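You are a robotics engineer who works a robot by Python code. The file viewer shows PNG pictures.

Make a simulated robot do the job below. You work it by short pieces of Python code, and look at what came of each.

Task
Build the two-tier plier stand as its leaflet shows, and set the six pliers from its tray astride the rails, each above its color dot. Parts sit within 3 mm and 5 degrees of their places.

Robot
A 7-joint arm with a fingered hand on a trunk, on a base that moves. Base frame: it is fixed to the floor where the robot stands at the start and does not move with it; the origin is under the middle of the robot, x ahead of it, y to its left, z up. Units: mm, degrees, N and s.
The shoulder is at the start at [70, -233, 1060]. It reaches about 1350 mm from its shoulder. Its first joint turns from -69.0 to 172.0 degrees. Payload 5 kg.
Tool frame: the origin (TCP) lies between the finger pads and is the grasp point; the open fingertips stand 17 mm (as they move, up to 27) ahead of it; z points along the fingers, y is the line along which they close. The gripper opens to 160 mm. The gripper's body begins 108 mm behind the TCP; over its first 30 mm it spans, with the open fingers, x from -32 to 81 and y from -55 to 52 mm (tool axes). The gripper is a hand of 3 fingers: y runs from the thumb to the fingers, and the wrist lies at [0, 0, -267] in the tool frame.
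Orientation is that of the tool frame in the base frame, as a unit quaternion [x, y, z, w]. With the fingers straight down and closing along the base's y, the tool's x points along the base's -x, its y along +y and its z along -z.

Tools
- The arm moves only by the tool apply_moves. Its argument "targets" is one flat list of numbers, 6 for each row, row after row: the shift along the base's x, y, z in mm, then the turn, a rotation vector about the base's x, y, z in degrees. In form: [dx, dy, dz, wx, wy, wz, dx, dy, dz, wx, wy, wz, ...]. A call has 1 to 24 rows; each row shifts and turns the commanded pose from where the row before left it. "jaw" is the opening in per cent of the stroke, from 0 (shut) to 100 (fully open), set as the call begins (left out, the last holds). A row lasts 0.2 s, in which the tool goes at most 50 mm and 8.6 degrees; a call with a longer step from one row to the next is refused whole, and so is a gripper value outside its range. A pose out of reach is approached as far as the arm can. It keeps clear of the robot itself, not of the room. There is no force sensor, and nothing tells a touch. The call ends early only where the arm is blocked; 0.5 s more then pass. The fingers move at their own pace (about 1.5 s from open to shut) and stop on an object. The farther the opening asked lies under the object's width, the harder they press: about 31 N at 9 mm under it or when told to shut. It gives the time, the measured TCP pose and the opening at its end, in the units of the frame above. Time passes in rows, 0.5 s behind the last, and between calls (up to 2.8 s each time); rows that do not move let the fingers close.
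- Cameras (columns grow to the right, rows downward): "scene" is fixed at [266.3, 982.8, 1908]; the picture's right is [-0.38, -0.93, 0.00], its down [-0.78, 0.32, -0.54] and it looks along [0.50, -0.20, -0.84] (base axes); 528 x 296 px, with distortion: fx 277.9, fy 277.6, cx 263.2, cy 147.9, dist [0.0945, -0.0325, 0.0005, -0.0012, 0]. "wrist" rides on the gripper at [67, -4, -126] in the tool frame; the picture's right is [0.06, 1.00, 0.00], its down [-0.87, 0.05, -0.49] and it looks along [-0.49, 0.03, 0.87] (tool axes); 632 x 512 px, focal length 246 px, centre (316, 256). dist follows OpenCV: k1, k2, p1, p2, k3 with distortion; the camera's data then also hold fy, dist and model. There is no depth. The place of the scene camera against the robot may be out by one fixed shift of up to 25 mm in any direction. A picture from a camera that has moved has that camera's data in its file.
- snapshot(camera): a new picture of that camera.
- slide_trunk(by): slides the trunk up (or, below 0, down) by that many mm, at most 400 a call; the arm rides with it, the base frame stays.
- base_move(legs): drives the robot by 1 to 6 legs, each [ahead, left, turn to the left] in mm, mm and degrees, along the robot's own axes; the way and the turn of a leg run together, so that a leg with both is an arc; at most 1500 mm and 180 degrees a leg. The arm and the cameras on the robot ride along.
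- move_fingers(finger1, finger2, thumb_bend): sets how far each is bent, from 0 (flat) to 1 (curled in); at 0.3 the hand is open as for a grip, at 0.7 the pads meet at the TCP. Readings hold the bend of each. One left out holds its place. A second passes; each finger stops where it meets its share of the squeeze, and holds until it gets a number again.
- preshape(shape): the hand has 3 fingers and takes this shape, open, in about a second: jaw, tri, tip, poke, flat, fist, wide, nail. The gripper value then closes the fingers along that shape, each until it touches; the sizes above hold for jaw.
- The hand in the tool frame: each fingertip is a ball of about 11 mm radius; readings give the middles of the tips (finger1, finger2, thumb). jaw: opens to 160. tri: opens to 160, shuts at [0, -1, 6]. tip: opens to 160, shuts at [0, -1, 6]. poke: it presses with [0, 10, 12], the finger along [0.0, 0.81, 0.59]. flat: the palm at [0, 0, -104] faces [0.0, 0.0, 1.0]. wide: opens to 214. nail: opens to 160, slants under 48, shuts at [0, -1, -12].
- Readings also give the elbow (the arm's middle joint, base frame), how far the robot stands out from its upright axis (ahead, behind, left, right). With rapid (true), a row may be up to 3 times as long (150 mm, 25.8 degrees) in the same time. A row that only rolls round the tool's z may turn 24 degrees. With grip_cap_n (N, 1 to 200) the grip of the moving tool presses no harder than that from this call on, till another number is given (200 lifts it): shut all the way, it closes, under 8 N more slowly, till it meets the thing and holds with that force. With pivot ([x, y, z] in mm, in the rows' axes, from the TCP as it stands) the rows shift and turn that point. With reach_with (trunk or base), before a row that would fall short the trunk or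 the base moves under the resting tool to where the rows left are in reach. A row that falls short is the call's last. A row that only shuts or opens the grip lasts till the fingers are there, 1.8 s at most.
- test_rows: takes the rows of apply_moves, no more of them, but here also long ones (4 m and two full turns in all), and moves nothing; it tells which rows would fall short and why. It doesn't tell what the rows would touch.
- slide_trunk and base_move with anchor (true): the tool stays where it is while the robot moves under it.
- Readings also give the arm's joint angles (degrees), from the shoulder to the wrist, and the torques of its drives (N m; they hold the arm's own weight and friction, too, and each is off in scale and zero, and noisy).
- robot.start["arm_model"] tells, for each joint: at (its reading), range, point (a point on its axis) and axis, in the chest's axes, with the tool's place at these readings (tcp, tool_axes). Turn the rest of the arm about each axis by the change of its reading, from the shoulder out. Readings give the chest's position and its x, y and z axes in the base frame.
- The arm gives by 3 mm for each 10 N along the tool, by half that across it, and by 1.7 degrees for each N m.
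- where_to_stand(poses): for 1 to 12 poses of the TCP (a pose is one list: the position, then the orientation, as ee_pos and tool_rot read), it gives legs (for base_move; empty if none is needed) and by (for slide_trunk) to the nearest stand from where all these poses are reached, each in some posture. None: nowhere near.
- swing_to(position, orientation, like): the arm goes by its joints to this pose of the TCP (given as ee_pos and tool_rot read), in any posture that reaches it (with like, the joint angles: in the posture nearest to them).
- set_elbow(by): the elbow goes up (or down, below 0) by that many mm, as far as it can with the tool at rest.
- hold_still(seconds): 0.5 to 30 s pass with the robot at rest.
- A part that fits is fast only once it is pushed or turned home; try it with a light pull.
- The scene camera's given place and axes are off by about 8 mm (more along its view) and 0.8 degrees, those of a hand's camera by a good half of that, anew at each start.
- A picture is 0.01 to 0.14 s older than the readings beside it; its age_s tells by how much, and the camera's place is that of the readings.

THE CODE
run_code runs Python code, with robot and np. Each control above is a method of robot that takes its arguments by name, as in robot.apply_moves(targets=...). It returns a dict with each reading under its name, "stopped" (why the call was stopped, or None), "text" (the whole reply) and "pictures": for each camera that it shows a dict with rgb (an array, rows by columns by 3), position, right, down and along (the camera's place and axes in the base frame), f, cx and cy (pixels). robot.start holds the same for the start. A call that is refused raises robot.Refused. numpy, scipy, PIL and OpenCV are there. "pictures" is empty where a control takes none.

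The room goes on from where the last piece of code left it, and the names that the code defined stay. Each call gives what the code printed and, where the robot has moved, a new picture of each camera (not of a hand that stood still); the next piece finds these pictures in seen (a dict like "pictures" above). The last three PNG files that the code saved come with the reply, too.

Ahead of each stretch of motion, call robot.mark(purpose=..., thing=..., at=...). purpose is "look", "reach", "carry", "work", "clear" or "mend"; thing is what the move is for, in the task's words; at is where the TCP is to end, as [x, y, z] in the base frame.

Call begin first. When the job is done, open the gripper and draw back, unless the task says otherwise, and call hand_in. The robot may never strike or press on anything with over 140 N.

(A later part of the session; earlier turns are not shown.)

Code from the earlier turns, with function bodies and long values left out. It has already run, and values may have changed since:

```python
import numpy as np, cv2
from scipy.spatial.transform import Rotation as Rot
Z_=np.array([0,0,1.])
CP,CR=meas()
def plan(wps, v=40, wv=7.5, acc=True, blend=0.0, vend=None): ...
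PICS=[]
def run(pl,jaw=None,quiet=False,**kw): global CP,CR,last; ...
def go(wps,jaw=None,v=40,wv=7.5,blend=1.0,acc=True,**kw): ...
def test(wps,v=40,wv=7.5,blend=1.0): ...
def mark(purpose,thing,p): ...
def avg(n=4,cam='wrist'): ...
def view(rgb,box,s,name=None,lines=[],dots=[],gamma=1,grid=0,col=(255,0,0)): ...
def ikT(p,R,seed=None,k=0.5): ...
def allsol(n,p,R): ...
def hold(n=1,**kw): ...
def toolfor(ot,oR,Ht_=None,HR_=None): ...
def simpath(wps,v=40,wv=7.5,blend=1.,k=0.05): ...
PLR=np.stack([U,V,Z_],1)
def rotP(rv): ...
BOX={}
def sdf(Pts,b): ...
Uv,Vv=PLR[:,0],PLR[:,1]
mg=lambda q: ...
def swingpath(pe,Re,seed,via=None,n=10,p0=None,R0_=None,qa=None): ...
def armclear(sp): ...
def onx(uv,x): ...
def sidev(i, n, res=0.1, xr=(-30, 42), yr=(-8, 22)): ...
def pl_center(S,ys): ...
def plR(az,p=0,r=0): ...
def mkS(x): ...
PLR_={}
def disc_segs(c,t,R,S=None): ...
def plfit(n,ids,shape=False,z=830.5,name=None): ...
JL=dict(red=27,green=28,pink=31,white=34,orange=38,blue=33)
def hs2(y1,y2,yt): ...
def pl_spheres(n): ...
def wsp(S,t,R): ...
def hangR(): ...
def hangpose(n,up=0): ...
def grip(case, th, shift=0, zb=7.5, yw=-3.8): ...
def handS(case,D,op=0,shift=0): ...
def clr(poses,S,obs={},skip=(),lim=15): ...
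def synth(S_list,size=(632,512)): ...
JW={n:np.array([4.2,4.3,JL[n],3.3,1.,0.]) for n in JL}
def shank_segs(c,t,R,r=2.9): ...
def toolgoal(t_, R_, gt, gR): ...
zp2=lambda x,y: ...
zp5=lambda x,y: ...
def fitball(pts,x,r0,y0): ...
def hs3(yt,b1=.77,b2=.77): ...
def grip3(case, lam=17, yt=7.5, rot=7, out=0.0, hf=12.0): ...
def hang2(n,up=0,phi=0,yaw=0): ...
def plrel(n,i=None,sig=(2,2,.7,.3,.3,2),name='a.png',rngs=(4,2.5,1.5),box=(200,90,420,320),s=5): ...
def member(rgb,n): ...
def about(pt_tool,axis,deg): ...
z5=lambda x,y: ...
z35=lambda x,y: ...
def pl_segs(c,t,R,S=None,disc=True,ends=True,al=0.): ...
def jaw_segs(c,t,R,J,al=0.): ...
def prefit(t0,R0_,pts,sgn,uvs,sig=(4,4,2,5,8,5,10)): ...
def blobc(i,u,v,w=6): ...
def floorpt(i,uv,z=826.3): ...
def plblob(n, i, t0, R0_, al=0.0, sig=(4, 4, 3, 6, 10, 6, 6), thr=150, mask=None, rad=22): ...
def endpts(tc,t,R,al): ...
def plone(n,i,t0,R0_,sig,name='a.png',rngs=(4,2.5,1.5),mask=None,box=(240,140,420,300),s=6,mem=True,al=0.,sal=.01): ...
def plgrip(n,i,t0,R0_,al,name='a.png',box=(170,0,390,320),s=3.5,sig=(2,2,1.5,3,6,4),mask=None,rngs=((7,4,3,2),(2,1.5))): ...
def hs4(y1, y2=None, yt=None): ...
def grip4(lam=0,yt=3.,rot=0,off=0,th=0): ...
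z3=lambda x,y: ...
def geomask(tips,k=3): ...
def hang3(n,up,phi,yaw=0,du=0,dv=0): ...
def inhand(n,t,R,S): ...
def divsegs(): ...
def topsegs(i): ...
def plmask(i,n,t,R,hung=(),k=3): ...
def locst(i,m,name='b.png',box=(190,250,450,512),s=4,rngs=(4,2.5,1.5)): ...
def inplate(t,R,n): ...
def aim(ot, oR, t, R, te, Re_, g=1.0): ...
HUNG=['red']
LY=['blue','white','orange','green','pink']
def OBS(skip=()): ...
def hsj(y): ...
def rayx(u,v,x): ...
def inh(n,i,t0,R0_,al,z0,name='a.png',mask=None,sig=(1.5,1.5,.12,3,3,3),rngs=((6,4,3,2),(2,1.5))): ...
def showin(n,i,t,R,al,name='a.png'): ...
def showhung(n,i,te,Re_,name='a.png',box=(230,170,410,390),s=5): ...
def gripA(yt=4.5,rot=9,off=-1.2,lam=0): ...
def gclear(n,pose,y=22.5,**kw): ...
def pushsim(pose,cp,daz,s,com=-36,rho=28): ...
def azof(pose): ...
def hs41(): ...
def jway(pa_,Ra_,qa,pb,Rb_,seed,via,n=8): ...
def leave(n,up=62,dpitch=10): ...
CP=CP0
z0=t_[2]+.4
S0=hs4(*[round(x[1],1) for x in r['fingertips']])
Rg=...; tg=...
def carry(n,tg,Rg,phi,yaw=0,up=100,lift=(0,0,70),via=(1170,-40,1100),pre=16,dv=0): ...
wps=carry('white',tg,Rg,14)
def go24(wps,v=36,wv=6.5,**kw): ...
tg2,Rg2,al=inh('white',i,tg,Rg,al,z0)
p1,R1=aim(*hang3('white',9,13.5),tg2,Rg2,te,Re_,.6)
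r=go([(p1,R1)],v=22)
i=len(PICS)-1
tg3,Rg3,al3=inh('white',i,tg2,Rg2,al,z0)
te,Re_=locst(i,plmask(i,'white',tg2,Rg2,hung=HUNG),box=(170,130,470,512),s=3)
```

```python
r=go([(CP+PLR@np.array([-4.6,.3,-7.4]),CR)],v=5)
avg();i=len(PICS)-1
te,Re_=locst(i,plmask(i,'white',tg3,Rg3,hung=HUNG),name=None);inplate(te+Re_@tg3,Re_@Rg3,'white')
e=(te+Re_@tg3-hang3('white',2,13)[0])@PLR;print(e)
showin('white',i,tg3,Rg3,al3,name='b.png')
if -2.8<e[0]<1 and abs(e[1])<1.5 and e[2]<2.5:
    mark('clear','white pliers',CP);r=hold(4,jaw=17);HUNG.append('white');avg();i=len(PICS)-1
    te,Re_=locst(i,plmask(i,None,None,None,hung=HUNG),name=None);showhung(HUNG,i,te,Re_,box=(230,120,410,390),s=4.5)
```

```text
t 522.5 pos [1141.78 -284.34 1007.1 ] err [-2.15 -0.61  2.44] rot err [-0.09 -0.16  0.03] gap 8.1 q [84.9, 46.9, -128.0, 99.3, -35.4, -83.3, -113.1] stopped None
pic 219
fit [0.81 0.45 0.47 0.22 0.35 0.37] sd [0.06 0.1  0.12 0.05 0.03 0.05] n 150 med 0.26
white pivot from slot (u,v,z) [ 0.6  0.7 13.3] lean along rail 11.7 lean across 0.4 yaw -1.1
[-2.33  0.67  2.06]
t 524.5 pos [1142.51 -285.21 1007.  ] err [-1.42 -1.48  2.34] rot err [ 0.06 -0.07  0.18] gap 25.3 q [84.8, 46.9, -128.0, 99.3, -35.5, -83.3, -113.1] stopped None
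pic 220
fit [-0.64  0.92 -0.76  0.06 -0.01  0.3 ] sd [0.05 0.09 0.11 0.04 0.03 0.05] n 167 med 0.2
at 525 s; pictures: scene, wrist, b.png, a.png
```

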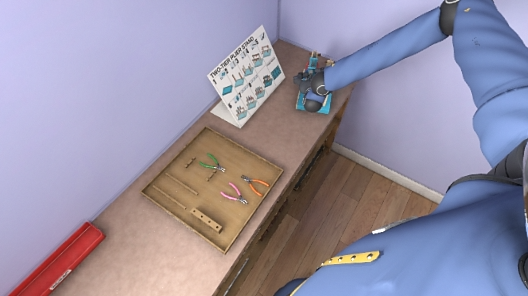

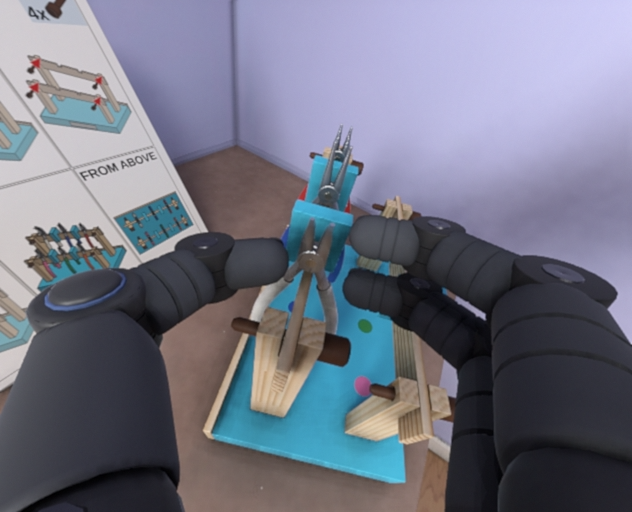

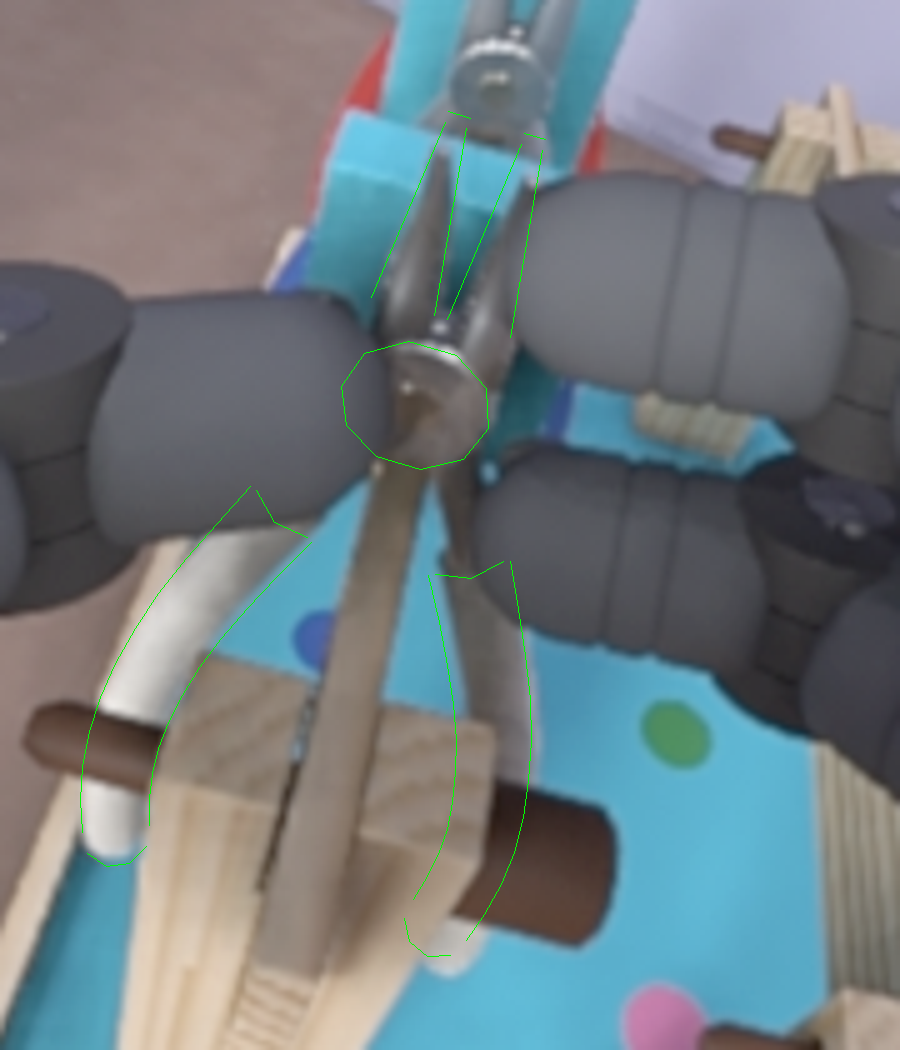

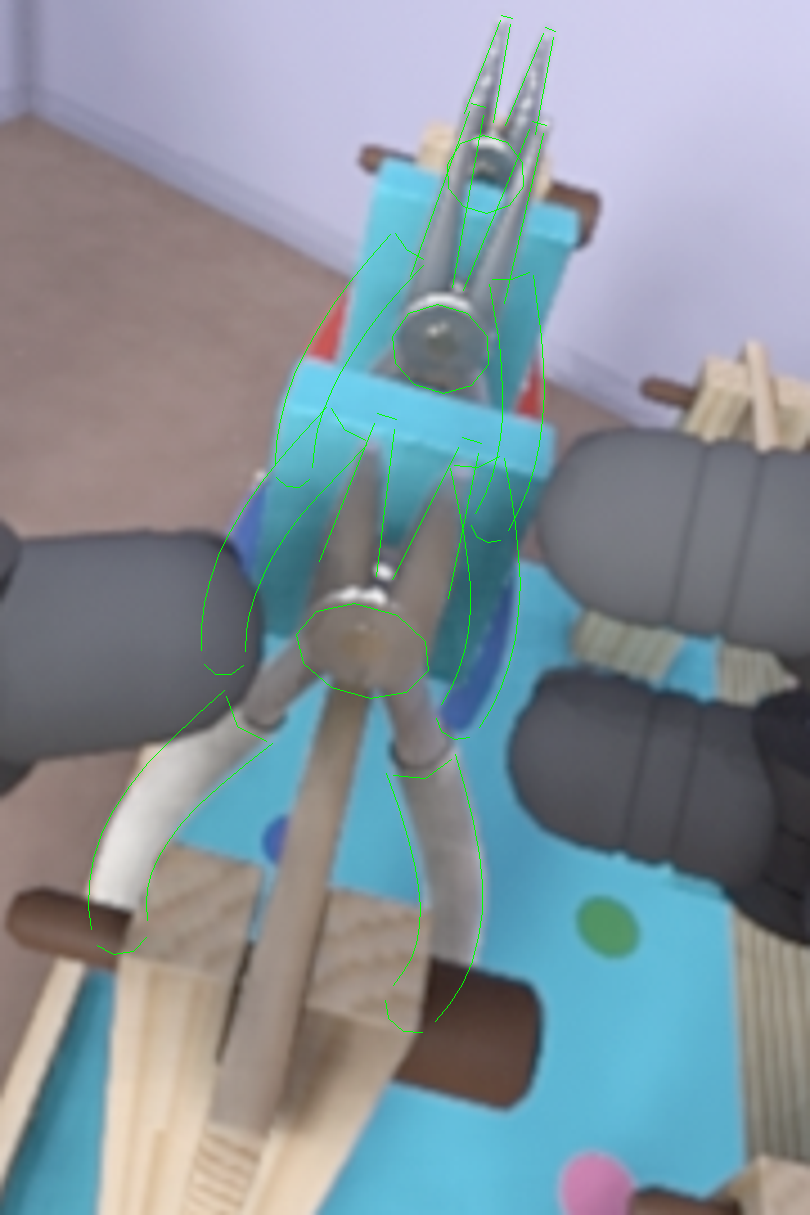

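```python
def gmodel(roll=0,sag=3,rot=11,t=(-5,-2.4,-4.3)):
    R=grip4(rot=rot)[1]@Rot.from_rotvec([sag,-roll,0],degrees=True).as_matrix();return np.array(t,float),R
print(gmodel(8)[1].round(2),Rg2.round(2))
def hang4(n,up=0,phi=0,yaw=0,th=0,du=0,dv=0):
    t,R=hangpose(n,1.8);piv=t-Z_*13;Rp=rotP([0,phi,0])@rotP([th,0,0])@rotP([0,0,yaw])
    return piv+Rp@(t-piv)+Rp@Z_*up+Uv*du+Vv*dv,Rp@R
O=OBS();Sx=hs4(17.5,17.5,-19.5)
BK={k:BOX[k] for k in BOX if k in('rB','rF','bL','bR','fL','fR','pbL','pbR','pfL','pfR','DBL','DBR','DFL','DFR')}
def fastclr(p,R,S,O):
    P=p+S[:,:3]@R.T;m={}
    for k,b in BK.items(): m[k]=(sdf(P,b)-S[:,3]).min()
    for k,b in O.items(): m[k]=((np.linalg.norm(P[:,None]-b[None,:,:3],axis=2)-b[None,:,3]).min(1)-S[:,3]).min()
    k=min(m,key=m.get);return round(m[k],1),k
O={m:O[m] for m in HUNG}
for n in('orange','green','pink'):
  print(n)
  for roll in(4,8,12,16):
    res=[]
    for phi in range(-10,41,5):
      for th in(-15,-10,-5,0,5,10,15):
        p,R=toolfor(*hang4(n,0,phi,0,th),*gmodel(roll));res.append((*fastclr(p,R,Sx,O),phi,th))
    res.sort(reverse=True);print(roll,res[:4])
```

```text
[[-0.19  0.98 -0.02]
 [ 0.97  0.19 -0.15]
 [-0.14 -0.05 -0.99]] [[-0.19  0.98 -0.03]
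 [ 0.98  0.19 -0.11]
 [-0.1  -0.05 -0.99]]
orange
4 [(np.float64(-2.4), 'DBR', 15, 10), (np.float64(-2.5), 'DFL', 15, 15), (np.float64(-3.1), 'DBR', 15, 5), (np.float64(-3.9), 'blue', 15, 0)]
8 [(np.float64(1.2), 'DBR', 20, 15), (np.float64(1.0), 'DBR', 20, 10), (np.float64(0.7), 'DBR', 20, 5), (np.float64(-0.5), 'blue', 35, -15)]
12 [(np.float64(4.7), 'DBR', 25, 15), (np.float64(4.4), 'DBR', 25, 5), (np.float64(4.3), 'DBR', 25, 10), (np.float64(4.0), 'blue', 25, 0)]
16 [(np.float64(7.0), 'DBR', 35, 15), (np.float64(6.9), 'DFR', 30, 15), (np.float64(6.6), 'DBR', 40, 15), (np.float64(6.0), 'DBR', 35, 10)]
green
4 [(np.float64(-0.3), 'DBL', 10, 15), (np.float64(-1.5), 'DBL', 10, 10), (np.float64(-2.6), 'DBL', 15, 15), (np.float64(-2.8), 'DBL', 15, 10)]
8 [(np.float64(3.2), 'DBL', 15, 15), (np.float64(2.3), 'DBL', 15, 10), (np.float64(2.2), 'DFL', 10, 15), (np.float64(0.9), 'DBL', 20, 15)]
12 [(np.float64(4.5), 'DBL', 25, 15), (np.float64(4.4), 'DFL', 20, 15), (np.float64(4.2), 'DBL', 25, 5), (np.float64(4.0), 'DBL', 25, 10)]
16 [(np.float64(6.0), 'DFR', 30, 10), (np.float64(5.6), 'DFR', 30, 15), (np.float64(5.1), 'DFL', 30, 5), (np.float64(4.7), 'DFL', 25, 15)]
pink
4 [(np.float64(2.0), 'bL', -10, 5), (np.float64(0.7), 'bL', -10, 0), (np.float64(0.6), 'bL', -5, 0), (np.float64(0.1), 'bL', 10, -15)]
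8 [(np.float64(2.5), 'pbL', -10, 10), (np.float64(1.4), 'pbL', -5, 5), (np.float64(1.3), 'pbL', 15, -15), (np.float64(1.0), 'pfL', -5, 0)]
12 [(np.float64(3.9), 'pfL', -10, 15), (np.float64(3.1), 'pbL', -5, 10), (np.float64(2.8), 'pbL', -5, 15), (np.float64(2.1), 'pfL', -5, 5)]
16 [(np.float64(5.4), 'pbL', 0, 15), (np.float64(5.0), 'fL', -5, 15), (np.float64(4.9), 'pbL', 0, 10), (np.float64(4.2), 'pbL', 5, 15)]
at 525 s; pictures: none, as the robot has not moved
```

```python
member.bg='tray'
def gripL(lam,yt=4,rot=9,off=-1.5,zf=6.3):
    t,R=grip4(lam=lam,yt=yt,rot=rot,off=off);zz=(np.array([0,14.5,-11.6])-t)@R[:,2];return t+R[:,2]*(zz-zf),R
gt,gR=gripL(6.5)
print(((np.array([[15,22.5,-12],[-15,22.5,-12],[0,-23.2,-13.3],[15,14.5,-11.6],[-15,14.5,-11.6],[0,-16.8,-13.3]])-gt)@gR).round(1).tolist())
pg,Rg_=toolfor(*PLR_['orange'],gt,gR);print(pg,clr([(pg,Rg_)],hs4(22.5),OBS(),lim=12))
ph=pg+Z_*18
w0=leave('white');sp=simpath(w0);print(sp[-1].round())
w=jway(*w0[-1],sp[-1][:7],ph+Z_*60,Rg_,[78,18,-117,97,-61,-15,-140],via=[1150,40,1050])
wps=w0+w+[(ph,Rg_)]
sp=simpath(wps);print(sp[::3].round());armclear(sp)
pl=plan(wps);print(clr([(CP,CR)]+pl,hs4(22.5),OBS(),lim=25));test(wps)
```

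```text
[[21.2, 22.5, 5.8], [25.9, -7.1, 5.8], [-21.2, 0.6, 12.3], [13.3, 21.3, 6.3], [18.0, -8.3, 6.3], [-14.9, 1.6, 11.5]]
[1139.19  263.47  826.63] {'table': (1.5, 0, [-20, 15, 0]), 'orange': (5.1, 0, [15, 22, -12])}
[ 78.  53. -87. 106. -83. -49. -97.   0.]
qb [  85.   22. -116.  103.  -59.   -6. -135.] 0.0
[[  84.   49. -123.  100.  -38.  -81. -115.    0.]
 [  69.   54.  -82.  105.  -79.  -65. -104.    0.]
 [  82.   51.  -91.  109.  -83.  -42.  -99.    0.]
 [  84.   46.  -95.  112.  -81.  -31. -106.    0.]
 [  82.   40.  -97.  112.  -78.  -23. -116.    0.]
 [  79.   33.  -99.  108.  -74.  -17. -127.    0.]
 [  75.   25. -102.  101.  -70.  -13. -140.    0.]]
arm min l [-241.  -89.  -61. -105.] min z [1345. 1197. 1108. 1055.] margin 0.0 end [  72.   24. -104.   97.  -66.  -14. -143.    0.]
{'white': (3.1, 0, [15, 22, -12]), 'pbL': (5.7, 0, [0, -37, -19]), 'bL': (9.5, 0, [0, -28, -15]), 'rB': (10.7, 0, [0, -23, -13]), 'orange': (10.8, 21, [-20, 15, 0]), 'DBL': (16.5, 0, [10, 15, 0]), 'table': (19.5, 21, [-20, 15, 0])}
21 every row is in reach
fingertips at the last pose, as now bent (base frame): [[816.0, 854.0, 855.0], [794.0, 833.0, 855.0], [771.0, 880.0, 861.0]]
at 525 s; pictures: scene, wrist
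```

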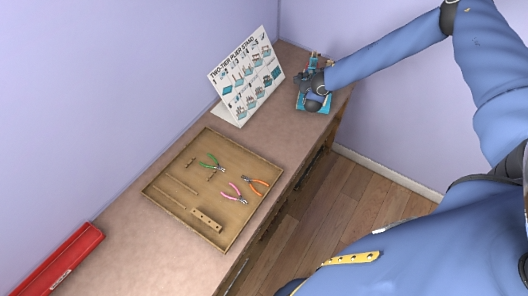

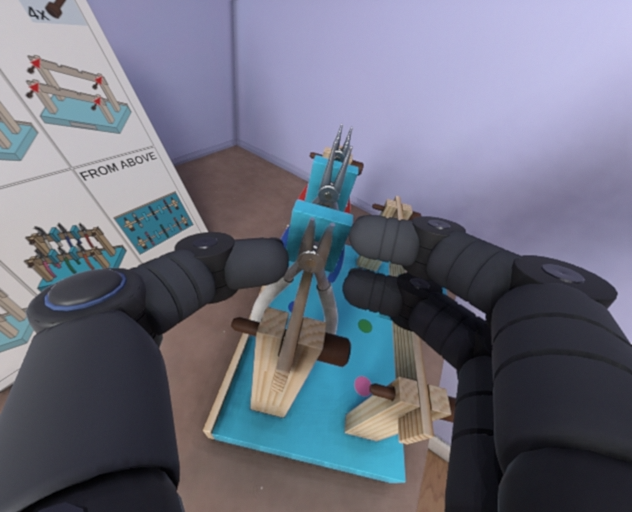

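```python
def leave2(up=60,d1=14,d2=42,sh=(0,35,40),back=6):
    p1=CP+Z_*up-Uv*back;return [(p1,rotP([0,d1,0])@CR),(p1+np.array(sh,float),rotP([0,d2,0])@CR)]
w0=leave2();sp=simpath(w0);print(sp[-1].round())
w=jway(*w0[-1],sp[-1][:7],ph+Z_*60,Rg_,[78,18,-117,97,-61,-15,-140],via=[1160,20,1040])
wps=w0+w+[(ph,Rg_)]
sp=simpath(wps);armclear(sp)
pl=plan(wps);c_=clr([(CP,CR)]+pl,hs4(24.6,24.6,-26.3),OBS(),lim=25);print(c_);test(wps)
if min(mg(q[:7]) for q in sp)>3 and min(v[0] for v in c_.values())>4:
    mark('reach','orange pliers',pg)
    r=go24(wps);print(r['fingertips'])
    avg();i=len(PICS)-1
    t_,R_=plrel('orange',i,box=(200,150,430,400),s=4,rngs=(7,5,3,1.5),sig=(3,3,1,.3,.3,2))
    dp,dR=toolgoal(t_,R_,gt,gR);print(dp,Rot.from_matrix(dR).as_rotvec(degrees=True))
```

```text
[  82.   56.  -90.  101.  -77.  -37. -106.    0.]
qb [  85.   22. -116.  103.  -59.   -6. -135.] 0.0
arm min l [-248. -126. -111. -139.] min z [1352. 1195. 1106. 1055.] margin 6.0 end [  73.   24. -106.   97.  -65.  -13. -142.    0.]
{'white': (5.2, 0, [15, 25, -12]), 'pbL': (6.5, 0, [0, -35, -17]), 'bL': (10.6, 0, [0, -26, -13]), 'orange': (11.6, 23, [-20, 17, 0]), 'rB': (13.3, 0, [0, -26, -13]), 'DBL': (16.3, 0, [10, 17, 0]), 'table': (19.2, 23, [-20, 17, 0])}
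23 every row is in reach
fingertips at the last pose, as now bent (base frame): [[816.0, 854.0, 855.0], [794.0, 833.0, 855.0], [771.0, 880.0, 862.0]]
rows 24 1.06
t 529.7 pos [1137.15  262.62  846.4 ] err [-2.04 -0.84  1.77] rot err [ 0.14 -0.05  0.37] gap 25.2 q [73.1, 24.5, -105.8, 98.1, -65.2, -13.7, -142.6] stopped None
[[15.0, 23.4, -12.6], [-14.7, 24.0, -11.8], [-1.0, -26.5, -12.7]]
pic 221
d [-0.54 -1.62 -0.17 -0.86 -0.04 -0.27  0.13] hinge 0.0 n [70, 20] ends [-1.5 -0.8]
plier at [1133.56  264.16  830.33] az -0.7 | f1 [23.5 22.2 26.6] f2 [28.9 -7.  25.2] thumb [-22.7  -2.   31.9]
[  0.3    1.54 -19.97] [ 0.02  1.   -0.63]
at 530 s; pictures: scene, wrist, a.png
```

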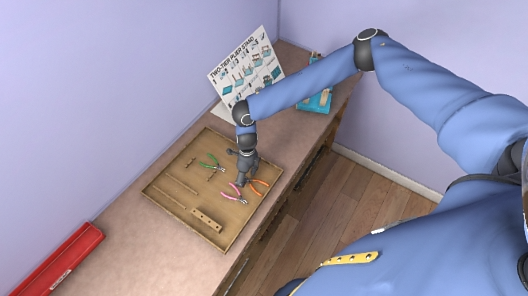

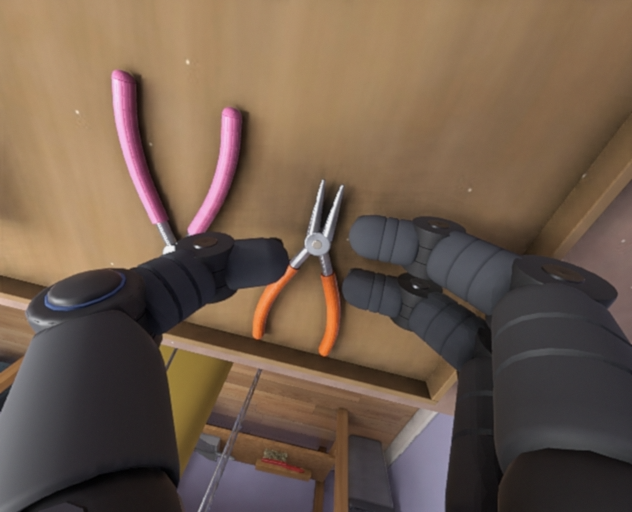

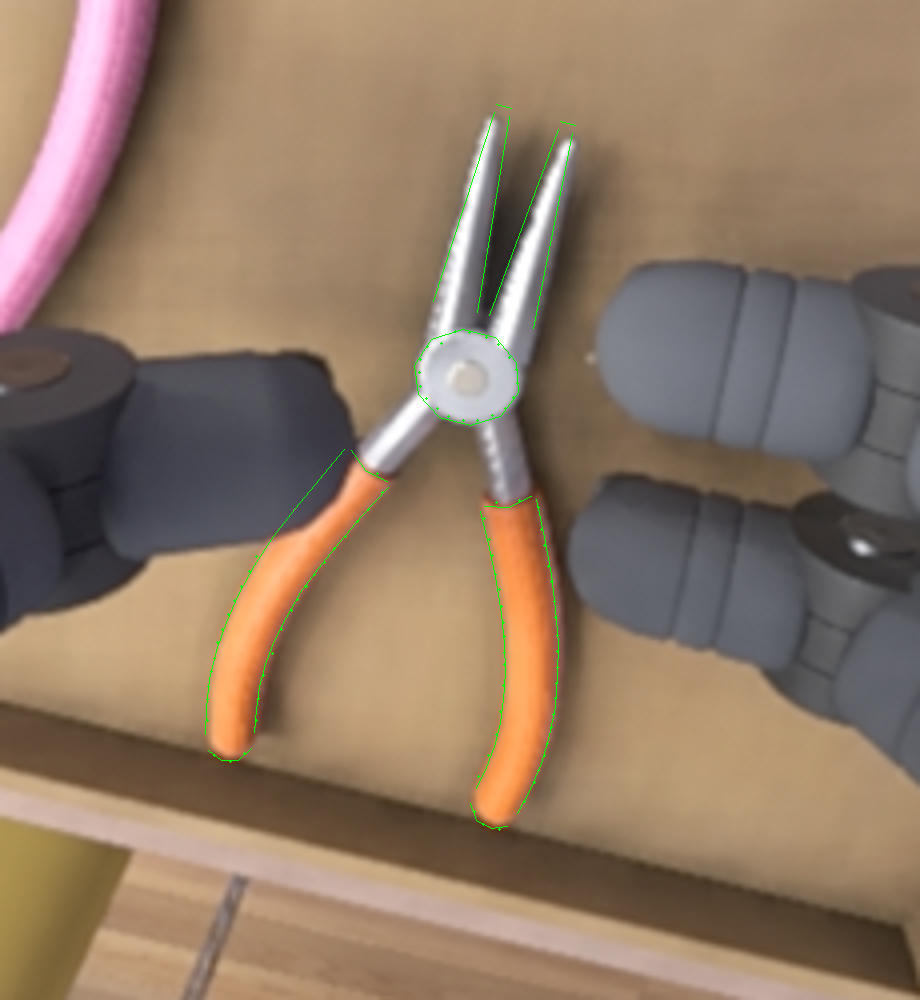

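```python
JL['orange']=36;JW['orange'][2]=36
dR=Rot.from_rotvec(Rot.from_matrix(dR).as_rotvec()*[1,.5,1]).as_matrix()
r=go([(CP+dp+np.array([0,0,-.2]),dR@CR)],v=6)
print(r['fingertips'],r['joint torques'])
avg();i=len(PICS)-1
t_,R_=plrel('orange',i,box=(200,150,430,400),s=4,sig=(2,2,1.2,.3,.3,2))
```

```text
t 530.9 pos [1137.99  262.78  827.  ] err [-1.5  -2.23  2.53] rot err [-0.03 -0.13  0.36] gap 25.4 q [71.9, 23.9, -106.2, 96.2, -64.4, -14.0, -143.2] stopped None
[[15.0, 23.4, -12.6], [-14.7, 24.0, -11.8], [-1.0, -26.5, -12.7]] [44.17, -1.39, 15.3, 5.1, 1.17, -0.44, 0.24]
pic 222
d [-0.06  0.74 -1.47 -0.95  0.02 -0.12  0.05] hinge 0.0 n [81, 20] ends [-0.9 -1.6]
plier at [1134.3   264.21  829.03] az -0.9 | f1 [23.3 22.9  8.3] f2 [28.5 -6.3  7.1] thumb [-23.2  -0.8  13.6]
at 531 s; pictures: scene, wrist, a.png
```

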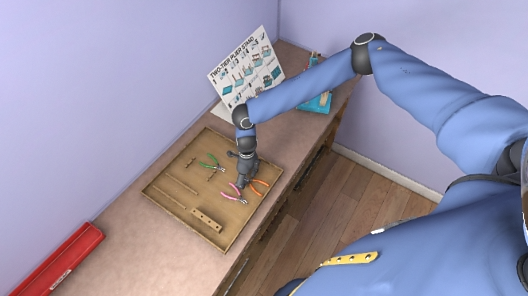

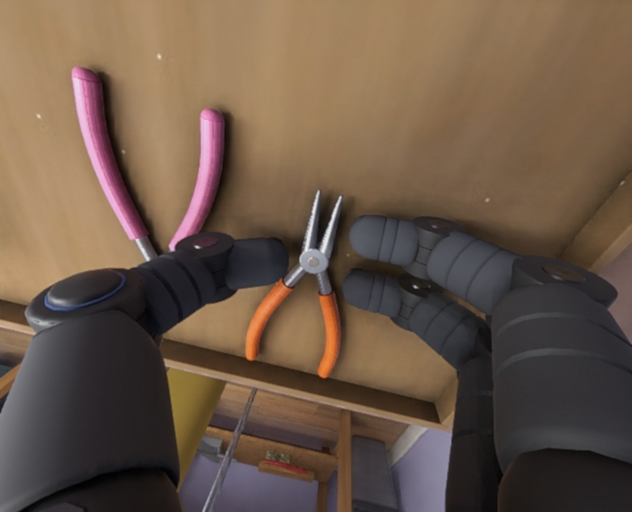

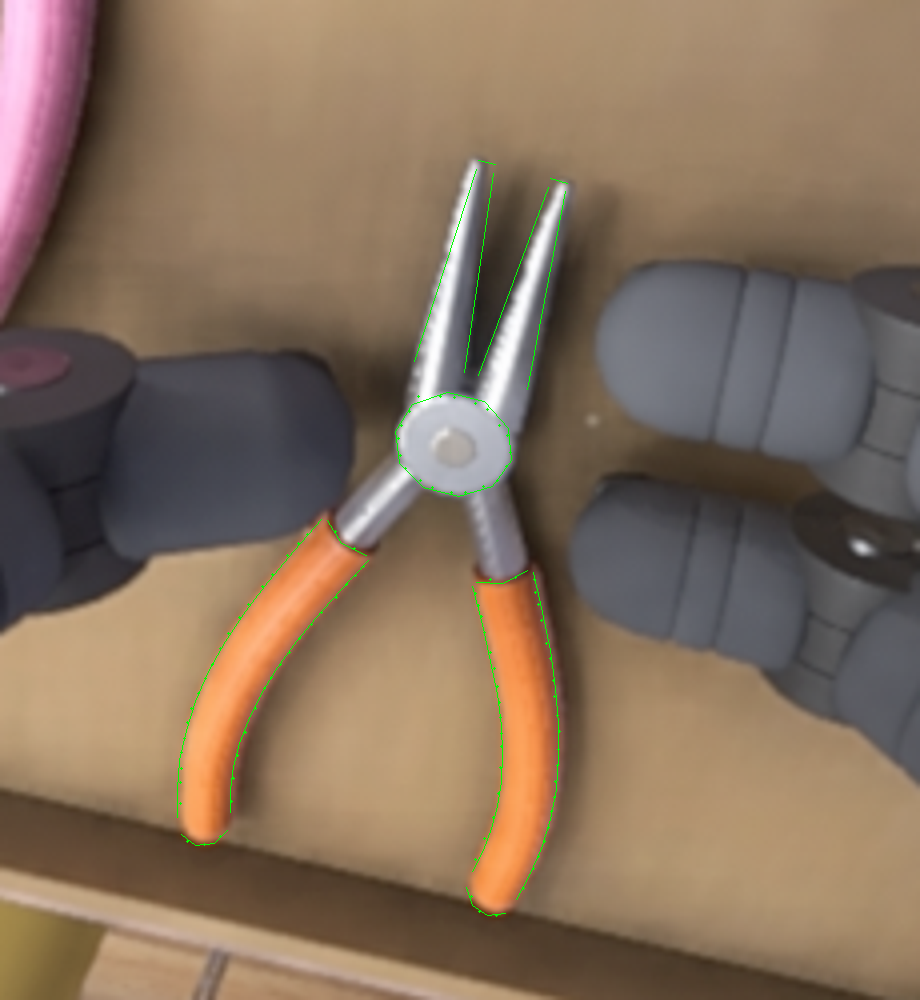

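```python
r=run([(CP-Z_*1.0,CR),(CP-Z_*1.8,CR)]+[(CP-Z_*1.8,CR)]*3,jaw=0,grip_cap_n=8)
print(r['fingertips'],r['joint torques'])
avg();i=len(PICS)-1
z0=t_[2]-1.0
tg,Rg,al=inh('orange',i,t_,R_,0,z0);print(tg,al)
```

```text
t 532.4 pos [1140.34  262.49  827.3 ] err [ 0.85 -2.52  4.63] rot err [-0.14 -0.1   0.26] gap 13.1 q [71.8, 23.7, -106.3, 96.0, -64.3, -14.1, -143.3] stopped None
[[15.8, 15.7, -12.2], [-14.8, 14.3, -11.8], [0.1, -19.3, -14.2]] [43.71, 0.44, 13.83, 4.32, 0.86, -0.29, 0.29]
pic 223
d [-0.26 -1.31 -0.   -0.83  0.44 -0.79  0.09] hinge -0.1 n [76, 13] ends [-0.5 -0.8]
d [ 0.   -0.01 -0.01 -0.01 -0.04 -0.    0.08] hinge -0.1 n [76, 13] ends [-0.8 -0.8]
world [1134.63  264.65  829.25] pitch -1.8 roll -0.4 tips in plier [[15.4, 23.3, 8.2], [19.3, -7.0, 7.2], [-16.0, 1.8, 13.2]]
[-4.73 -2.67 -2.69] -0.09859798157976808
at 532 s; pictures: scene, wrist, a.png
```

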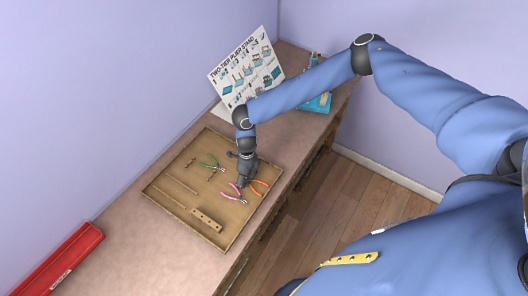

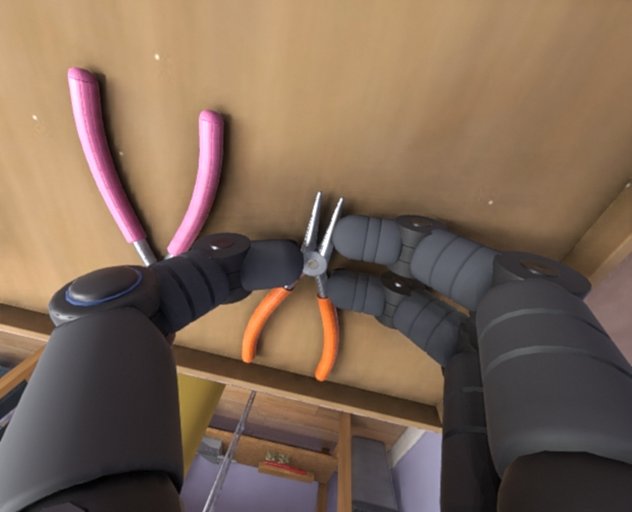

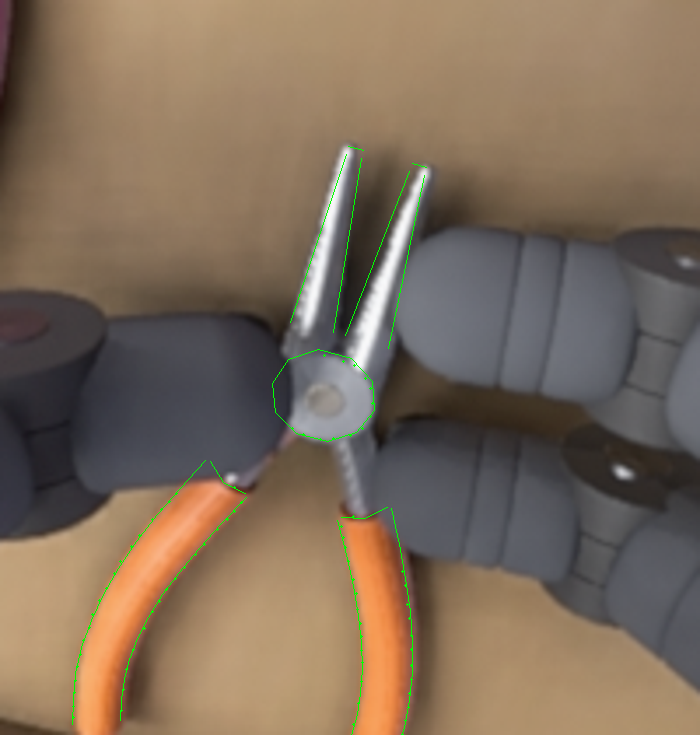

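```python
mark('carry','orange pliers',hangpose('orange')[0])
r=run([(CP+Z_*.7,CR),(CP+Z_*1.4,CR),(CP+Z_*2,CR)]+[(CP+Z_*z,CR) for z in(4,8,13,17,19)])
print(r['fingertips'],r['bend'],r['joint torques'])
avg();i=len(PICS)-1;tg,Rg,al=inh('orange',i,tg,Rg,al,z0);print(tg,al)
```

```text
t 535.0 pos [1139.71  262.81  842.6 ] err [ 0.22 -2.21  0.93] rot err [-0.17 -0.21  0.36] gap 9.1 q [72.8, 24.1, -105.7, 97.4, -65.3, -13.6, -142.2] stopped None
[[15.4, 15.7, -12.6], [-14.8, 14.3, -11.8], [-0.3, -18.1, -12.6]] [0.73, 0.73, 0.58] [46.02, 0.12, 16.23, 6.15, 0.87, -0.3, 0.14]
pic 224
d [-1.03  1.45 -0.03  7.53 -1.28  1.04  0.1 ] hinge 1.3 n [56, 12] ends [-0.1  1.3]
d [-0.08 -0.05 -0.01 -0.13  0.32  0.08  0.08] hinge 1.3 n [57, 11] ends [-0.4 -0.6]
world [1135.76  265.5   845.36] pitch 5.6 roll 0.7 tips in plier [[17.2, 22.1, 5.4], [20.4, -7.9, 7.9], [-13.6, 1.9, 11.6]]
[-3.13 -3.51 -2.57] 1.3330047219766954
at 535 s; pictures: scene, wrist, a.png
```

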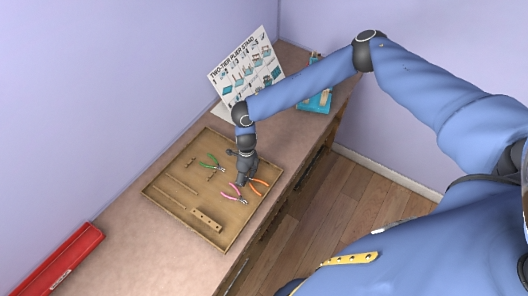

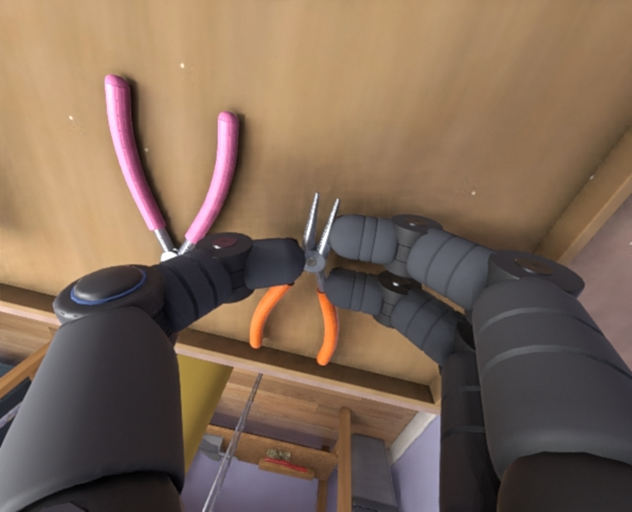

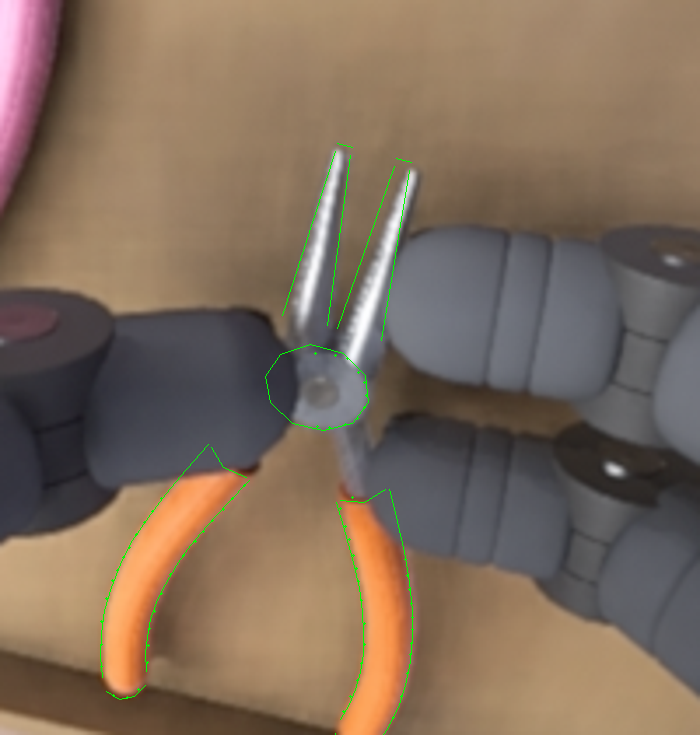

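```python
r=go([(CP+Z_*14,CR)],v=7)
print(r['fingertips'],r['bend'],r['joint torques'])
avg();i=len(PICS)-1;tg1,Rg1,al=inh('orange',i,tg,Rg,al,z0);print(tg1-tg,Rot.from_matrix(Rg.T@Rg1).as_rotvec(degrees=True))
plgrip('orange',i,tg1,Rg1,al,name=None)
view(PICS[i]['rgb'],(270,185,370,320),8,'b.png',gamma=.6)
```

```text
t 536.1 pos [1139.37  262.67  856.9 ] err [-0.12 -2.34  1.23] rot err [-0.17 -0.21  0.36] gap 9.1 q [73.7, 24.4, -105.2, 98.6, -66.3, -13.2, -141.3] stopped None
[[15.4, 15.7, -12.6], [-14.8, 14.3, -11.8], [-0.3, -18.1, -12.6]] [0.73, 0.73, 0.58] [45.41, -1.28, 15.35, 4.7, 0.72, -0.29, 0.16]
pic 225
d [ 0.12 -0.35 -0.02  1.04  0.17 -0.17  0.12] hinge 1.2 n [56, 12] ends [0.4 0.3]
d [-0.03  0.03 -0.02 -0.05 -0.05  0.03  0.11] hinge 1.2 n [56, 11] ends [0.3 0.3]
world [1135.73  265.73  860.62] pitch 6.6 roll 0.5 tips in plier [[17.0, 22.4, 5.0], [20.3, -7.5, 7.9], [-13.7, 2.3, 11.4]]
[-0.23  0.05 -0.1 ] [ 0.99  0.12 -0.15]
d [ 0.05 -1.25 -1.55 -0.58  0.04 -0.06  0.15] hinge 0.9 n [57, 12] ends [0.2 0.2]
d [ 0.03 -0.63 -0.75 -0.25  0.01 -0.03  0.17] hinge 0.7 n [57, 11] ends [0.1 0.1]
world [1134.11  265.64  858.11] pitch 5.8 roll 0.4 tips in plier [[16.9, 24.2, 7.6], [20.2, -5.7, 10.2], [-13.8, 4.0, 13.7]]
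at 536 s; pictures: scene, wrist, a.png, b.png
```

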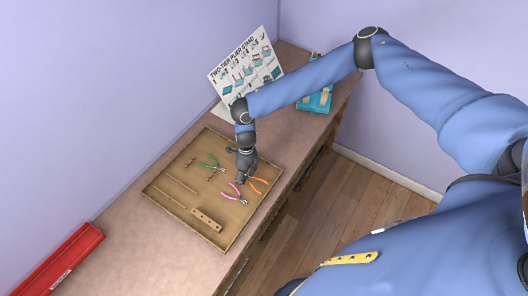

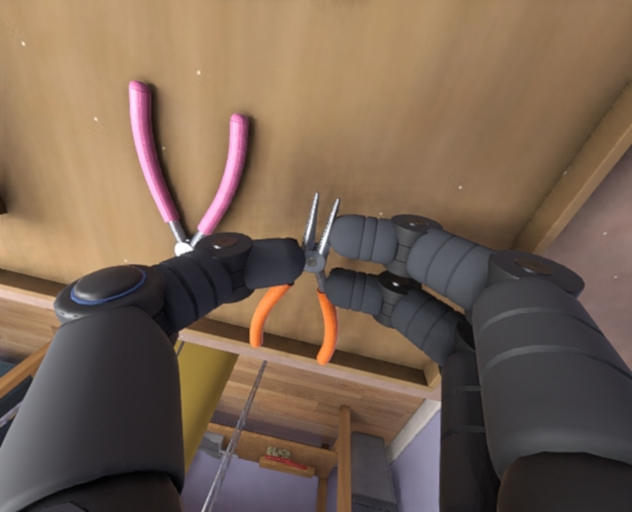

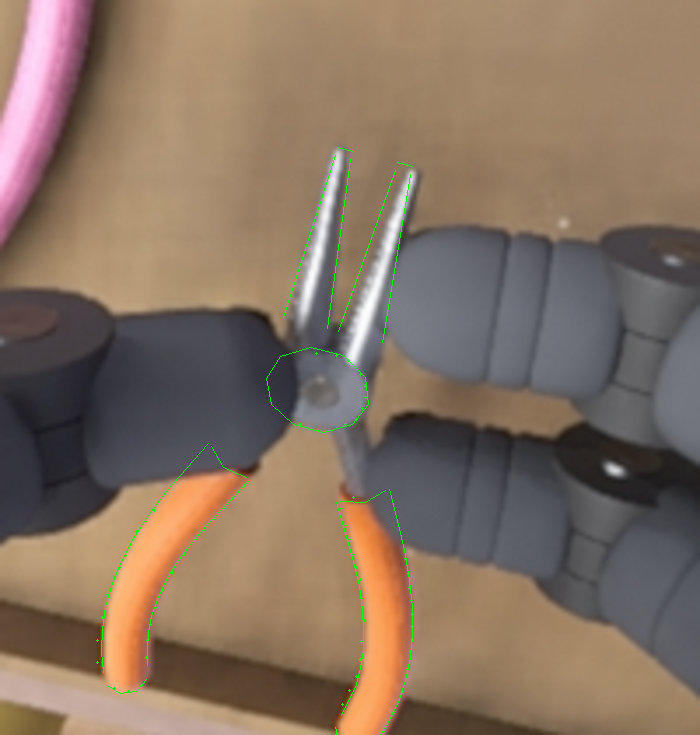

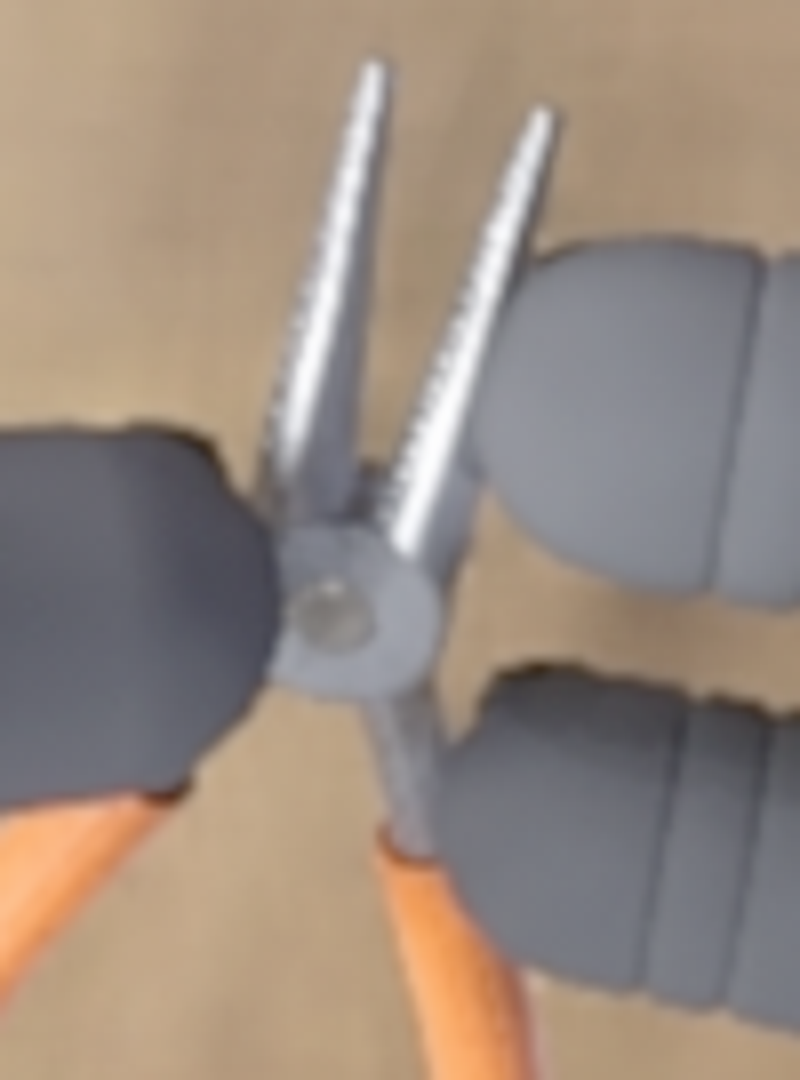

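```python
tg,Rg=tg1,Rg1
if 'orange' in LY: LY.remove('orange')
S0=hs4(15.5,14.3,-17.5);Sx=hs4(18,18,-20);O={m:OBS()[m] for m in HUNG}
def table4(n,tg,Rg,yaws=(0,2,4),ths=(0,5,10),phis=(5,10,15,20,25)):
    for yaw in yaws:
      for th in ths:
        print(yaw,th,[(phi,*[str(x) for x in fastclr(*toolfor(*hang4(n,0,phi,yaw,th),tg,Rg),Sx,O)]) for phi in phis])
table4('orange',tg,Rg,yaws=(-4,0,4))
p,R=toolfor(*hang4('orange',0,15,4,5),tg,Rg);print(R[:,2]@PLR);allsol('p',p,R)
```

```text
-4 0 [(5, '-7.0', 'blue'), (10, '-4.3', 'blue'), (15, '-4.0', 'DBR'), (20, '-5.1', 'DBR'), (25, '-7.5', 'DBR')]
-4 5 [(5, '-4.5', 'DFL'), (10, '-2.1', 'DBR'), (15, '-3.3', 'DBR'), (20, '-5.6', 'DBR'), (25, '-8.0', 'DBR')]
-4 10 [(5, '-4.6', 'DFL'), (10, '-0.9', 'DFL'), (15, '-3.0', 'DBR'), (20, '-5.4', 'DBR'), (25, '-7.1', 'DBR')]
0 0 [(5, '-7.3', 'blue'), (10, '-4.4', 'blue'), (15, '-1.4', 'blue'), (20, '-0.3', 'DBR'), (25, '-2.0', 'DBR')]
0 5 [(5, '-5.3', 'DFL'), (10, '-1.2', 'blue'), (15, '1.6', 'DBR'), (20, '0.1', 'DBR'), (25, '-2.4', 'DBR')]
0 10 [(5, '-5.1', 'DFL'), (10, '-2.2', 'DFL'), (15, '2.7', 'DBR'), (20, '0.3', 'DBR'), (25, '-1.9', 'DBR')]
4 0 [(5, '-4.9', 'blue'), (10, '-2.3', 'blue'), (15, '0.4', 'blue'), (20, '2.4', 'DFR'), (25, '3.3', 'DBR')]
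4 5 [(5, '-3.1', 'DFL'), (10, '-0.8', 'DFR'), (15, '0.8', 'DFR'), (20, '2.7', 'DFR'), (25, '3.3', 'DBR')]
4 10 [(5, '-3.0', 'DFL'), (10, '-1.1', 'DFL'), (15, '1.0', 'DFR'), (20, '3.2', 'DFR'), (25, '3.7', 'DBR')]
[ 0.91  0.2  -0.37]
p [  74.   60. -120.   88.   15.  -57. -158.] marg 14 elbow [ 592. -248. 1414.] J5 [ 893. -241. 1113.]
p [ 10.  17.  10.  88.  14. -36. 102.] marg 39 elbow [578.  93. 999.] J5 [ 916. -162. 1044.]
p [ 71. -17. 117.  87. -19. -40.   4.] marg 5 elbow [1048.  206. 1326.] J5 [ 988. -142. 1089.]
p [ 10.  38. -15.  87.  21. -42. 129.] marg 42 elbow [ 493.  -52. 1083.] J5 [ 896. -184. 1047.]
at 536 s; pictures: none, as the robot has not moved
```

```python
Sy=hs4(21,21,-22.5)
def withdraw(n,p,R,S=Sy,top=6):
    O2=dict(O);me=wsp(pl_spheres(n),*hangpose(n,1.8));res=[]
    for az in range(-10,61,10):
      for el in range(10,81,10):
        for dy in(0,6):
          d_=PLR@np.array([-np.cos(np.radians(el))*np.cos(np.radians(az)),-np.cos(np.radians(el))*np.sin(np.radians(az)),np.sin(np.radians(el))])
          cs=[];ms=[]
          for s_ in(4,8,12,17,23,30,40):
            pp,RR=p+d_*s_,rotP([0,0,dy*min(1,s_/25)])@R;cs.append(fastclr(pp,RR,S,O2));P=pp+S[:,:3]@RR.T
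            ms.append(((np.linalg.norm(P[:,None]-me[None,:,:3],axis=2)-me[None,:,3]).min(1)-S[:,3]).min().round(1))
          c=min(cs);res.append((float(min(c[0],min(ms)+2)),float(c[0]),c[1],float(min(ms)),az,el,dy))
    res.sort(reverse=True)
    for x in res[:top]: print(x)
for phi,up in((18,0),(20,0),(22,0),(24,0),(18,3),(20,3),(22,3)):
    p,R=toolfor(*hang4('orange',up,phi,3.5,3),tg,Rg);print(phi,up,clr([(p,R)],S0,O,lim=6),'|',clr([(p,R)],Sy,O,lim=5))
p,R=toolfor(*hang4('orange',0,21,3.5,3),tg,Rg);withdraw('orange',p,R)
```

```text
18 0 {'DFR': (1.3, 0, [0, -31, -19]), 'blue': (5.4, 0, [0, -67, -55]), 'DBR': (5.8, 0, [0, -61, -49])} | {'blue': (2.7, 0, [0, -69, -57]), 'DFR': (3.2, 0, [0, -36, -19]), 'DBR': (4.2, 0, [0, -65, -50])}
20 0 {'DFR': (2.1, 0, [0, -36, -21]), 'DBR': (5.2, 0, [0, -67, -55])} | {'DBR': (3.5, 0, [0, -65, -50]), 'DFR': (3.9, 0, [0, -36, -19]), 'blue': (4.1, 0, [0, -69, -57])}
22 0 {'DFR': (2.8, 0, [0, -36, -21]), 'DBR': (4.3, 0, [0, -67, -55])} | {'DBR': (2.9, 0, [0, -65, -50]), 'DFR': (4.5, 0, [0, -36, -19])}
24 0 {'DBR': (3.4, 0, [0, -67, -55]), 'DFR': (3.6, 0, [0, -36, -21])} | {'DBR': (2.3, 0, [0, -65, -50])}
18 3 {'DFR': (2.8, 0, [0, -36, -21]), 'DBR': (5.5, 0, [0, -61, -49])} | {'DBR': (3.8, 0, [0, -65, -50]), 'DFR': (4.4, 0, [0, -36, -19]), 'blue': (4.5, 0, [0, -69, -57])}
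20 3 {'DFR': (3.6, 0, [0, -36, -21]), 'DBR': (4.6, 0, [0, -67, -55])} | {'DBR': (3.1, 0, [0, -65, -50])}
22 3 {'DBR': (3.7, 0, [0, -67, -55]), 'DFR': (4.5, 0, [0, -36, -21])} | {'DBR': (2.5, 0, [0, -65, -50])}
(2.9, 3.7, 'DFR', 0.9, -10, 60, 0)
(2.9, 3.0, 'DFR', 0.9, -10, 60, 6)
(2.7, 3.5, 'DFR', 0.7, 0, 60, 0)
(2.6, 2.7, 'DFR', 0.6, 0, 60, 6)
(2.5, 3.7, 'DFR', 0.5, -10, 70, 6)
(2.5, 3.7, 'DBR', 0.5, -10, 70, 0)
at 536 s; pictures: none, as the robot has not moved
```

```python
def carry4(n,tg,Rg,phi,yaw=0,th=0,up=100,lift=(0,0,70),via=(1150,-40,1090),pre=12,seed=[92,52,-125,95,-15,-55,-130],pbo=(-8,50,50)):
    pa,Ra=toolfor(*hang4(n,up,phi,yaw,th),tg,Rg);Rb=toolfor(*hang4(n,up,phi+pre,yaw,th),tg,Rg)[1]
    p1=CP+np.array(lift,float);qa=ikT(p1,CR,None,.05)[0];pb=pa+np.array(pbo,float)
    w=swingpath(pb,Rb,seed,via=via,n=8,p0=p1,qa=qa)
    wps=[(p1,CR)]+w+[(pa,Ra)]
    fin=wps+[toolfor(*hang4(n,0,phi,yaw,th),tg,Rg)]
    sp=simpath(fin);armclear(sp);print(sp[::4].round())
    print(clr(plan(wps),inhand(n,tg,Rg,S0),OBS([n]),lim=40))
    print('descent',clr([toolfor(*hang4(n,u_,phi,yaw,th),tg,Rg) for u_ in range(up,4,-5)],inhand(n,tg,Rg,S0),OBS([n]),lim=10))
    test(fin);return wps
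wps=carry4('orange',tg,Rg,20,3.5,3,up=105,lift=(10,0,60))
```

```text
qb [  86.   68. -104.   97.  -38.  -46. -134.] 0.0
arm min l [-261. -274. -269. -310.] min z [1371. 1147. 1089. 1064.] margin 16.0 end [  75.   61. -116.   88.    2.  -54. -152.    0.]
[[  75.   24. -105.   99.  -67.  -12. -140.    0.]
 [  83.   34. -104.  109.  -67.  -14. -131.    0.]
 [  89.   47. -103.  115.  -66.  -22. -126.    0.]
 [  90.   58. -103.  114.  -62.  -31. -126.    0.]
 [  89.   65. -103.  108.  -52.  -40. -129.    0.]
 [  85.   68. -104.   97.  -35.  -47. -137.    0.]
 [  76.   62. -116.   89.    0.  -54. -152.    0.]]
{'white': (18.5, 18, [-87, -42, 13]), 'twF': (21.2, 0, [-95, 10, 6]), 'DFR': (25.4, 22, [-95, 10, 6]), 'pfR': (26.2, 23, [-95, 10, 6]), 'fR': (26.4, 23, [-95, 10, 6]), 'pbR': (27.9, 23, [-77, -41, 11]), 'rF': (29.3, 23, [-95, 10, 6]), 'DBR': (31.4, 21, [-87, -42, 13]), 'blue': (33.8, 20, [-87, -42, 13]), 'DBL': (34.2, 19, [-87, -42, 13]), 'red': (35.5, 23, [-87, -42, 13]), 'table': (36.9, 0, [-87, -42, 13])}
descent {'DBR': (2.0, 17, [0, -67, -55]), 'rF': (2.7, 20, [-15, 2, -2]), 'DFR': (4.9, 20, [0, -36, -21]), 'blue': (9.9, 20, [0, -67, -55])}
26 every row is in reach
fingertips at the last pose, as now bent (base frame): [[1155.0, 252.0, 988.0], [1142.0, 257.0, 961.0], [1161.0, 285.0, 974.0]]
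at 536 s; pictures: scene, wrist
```

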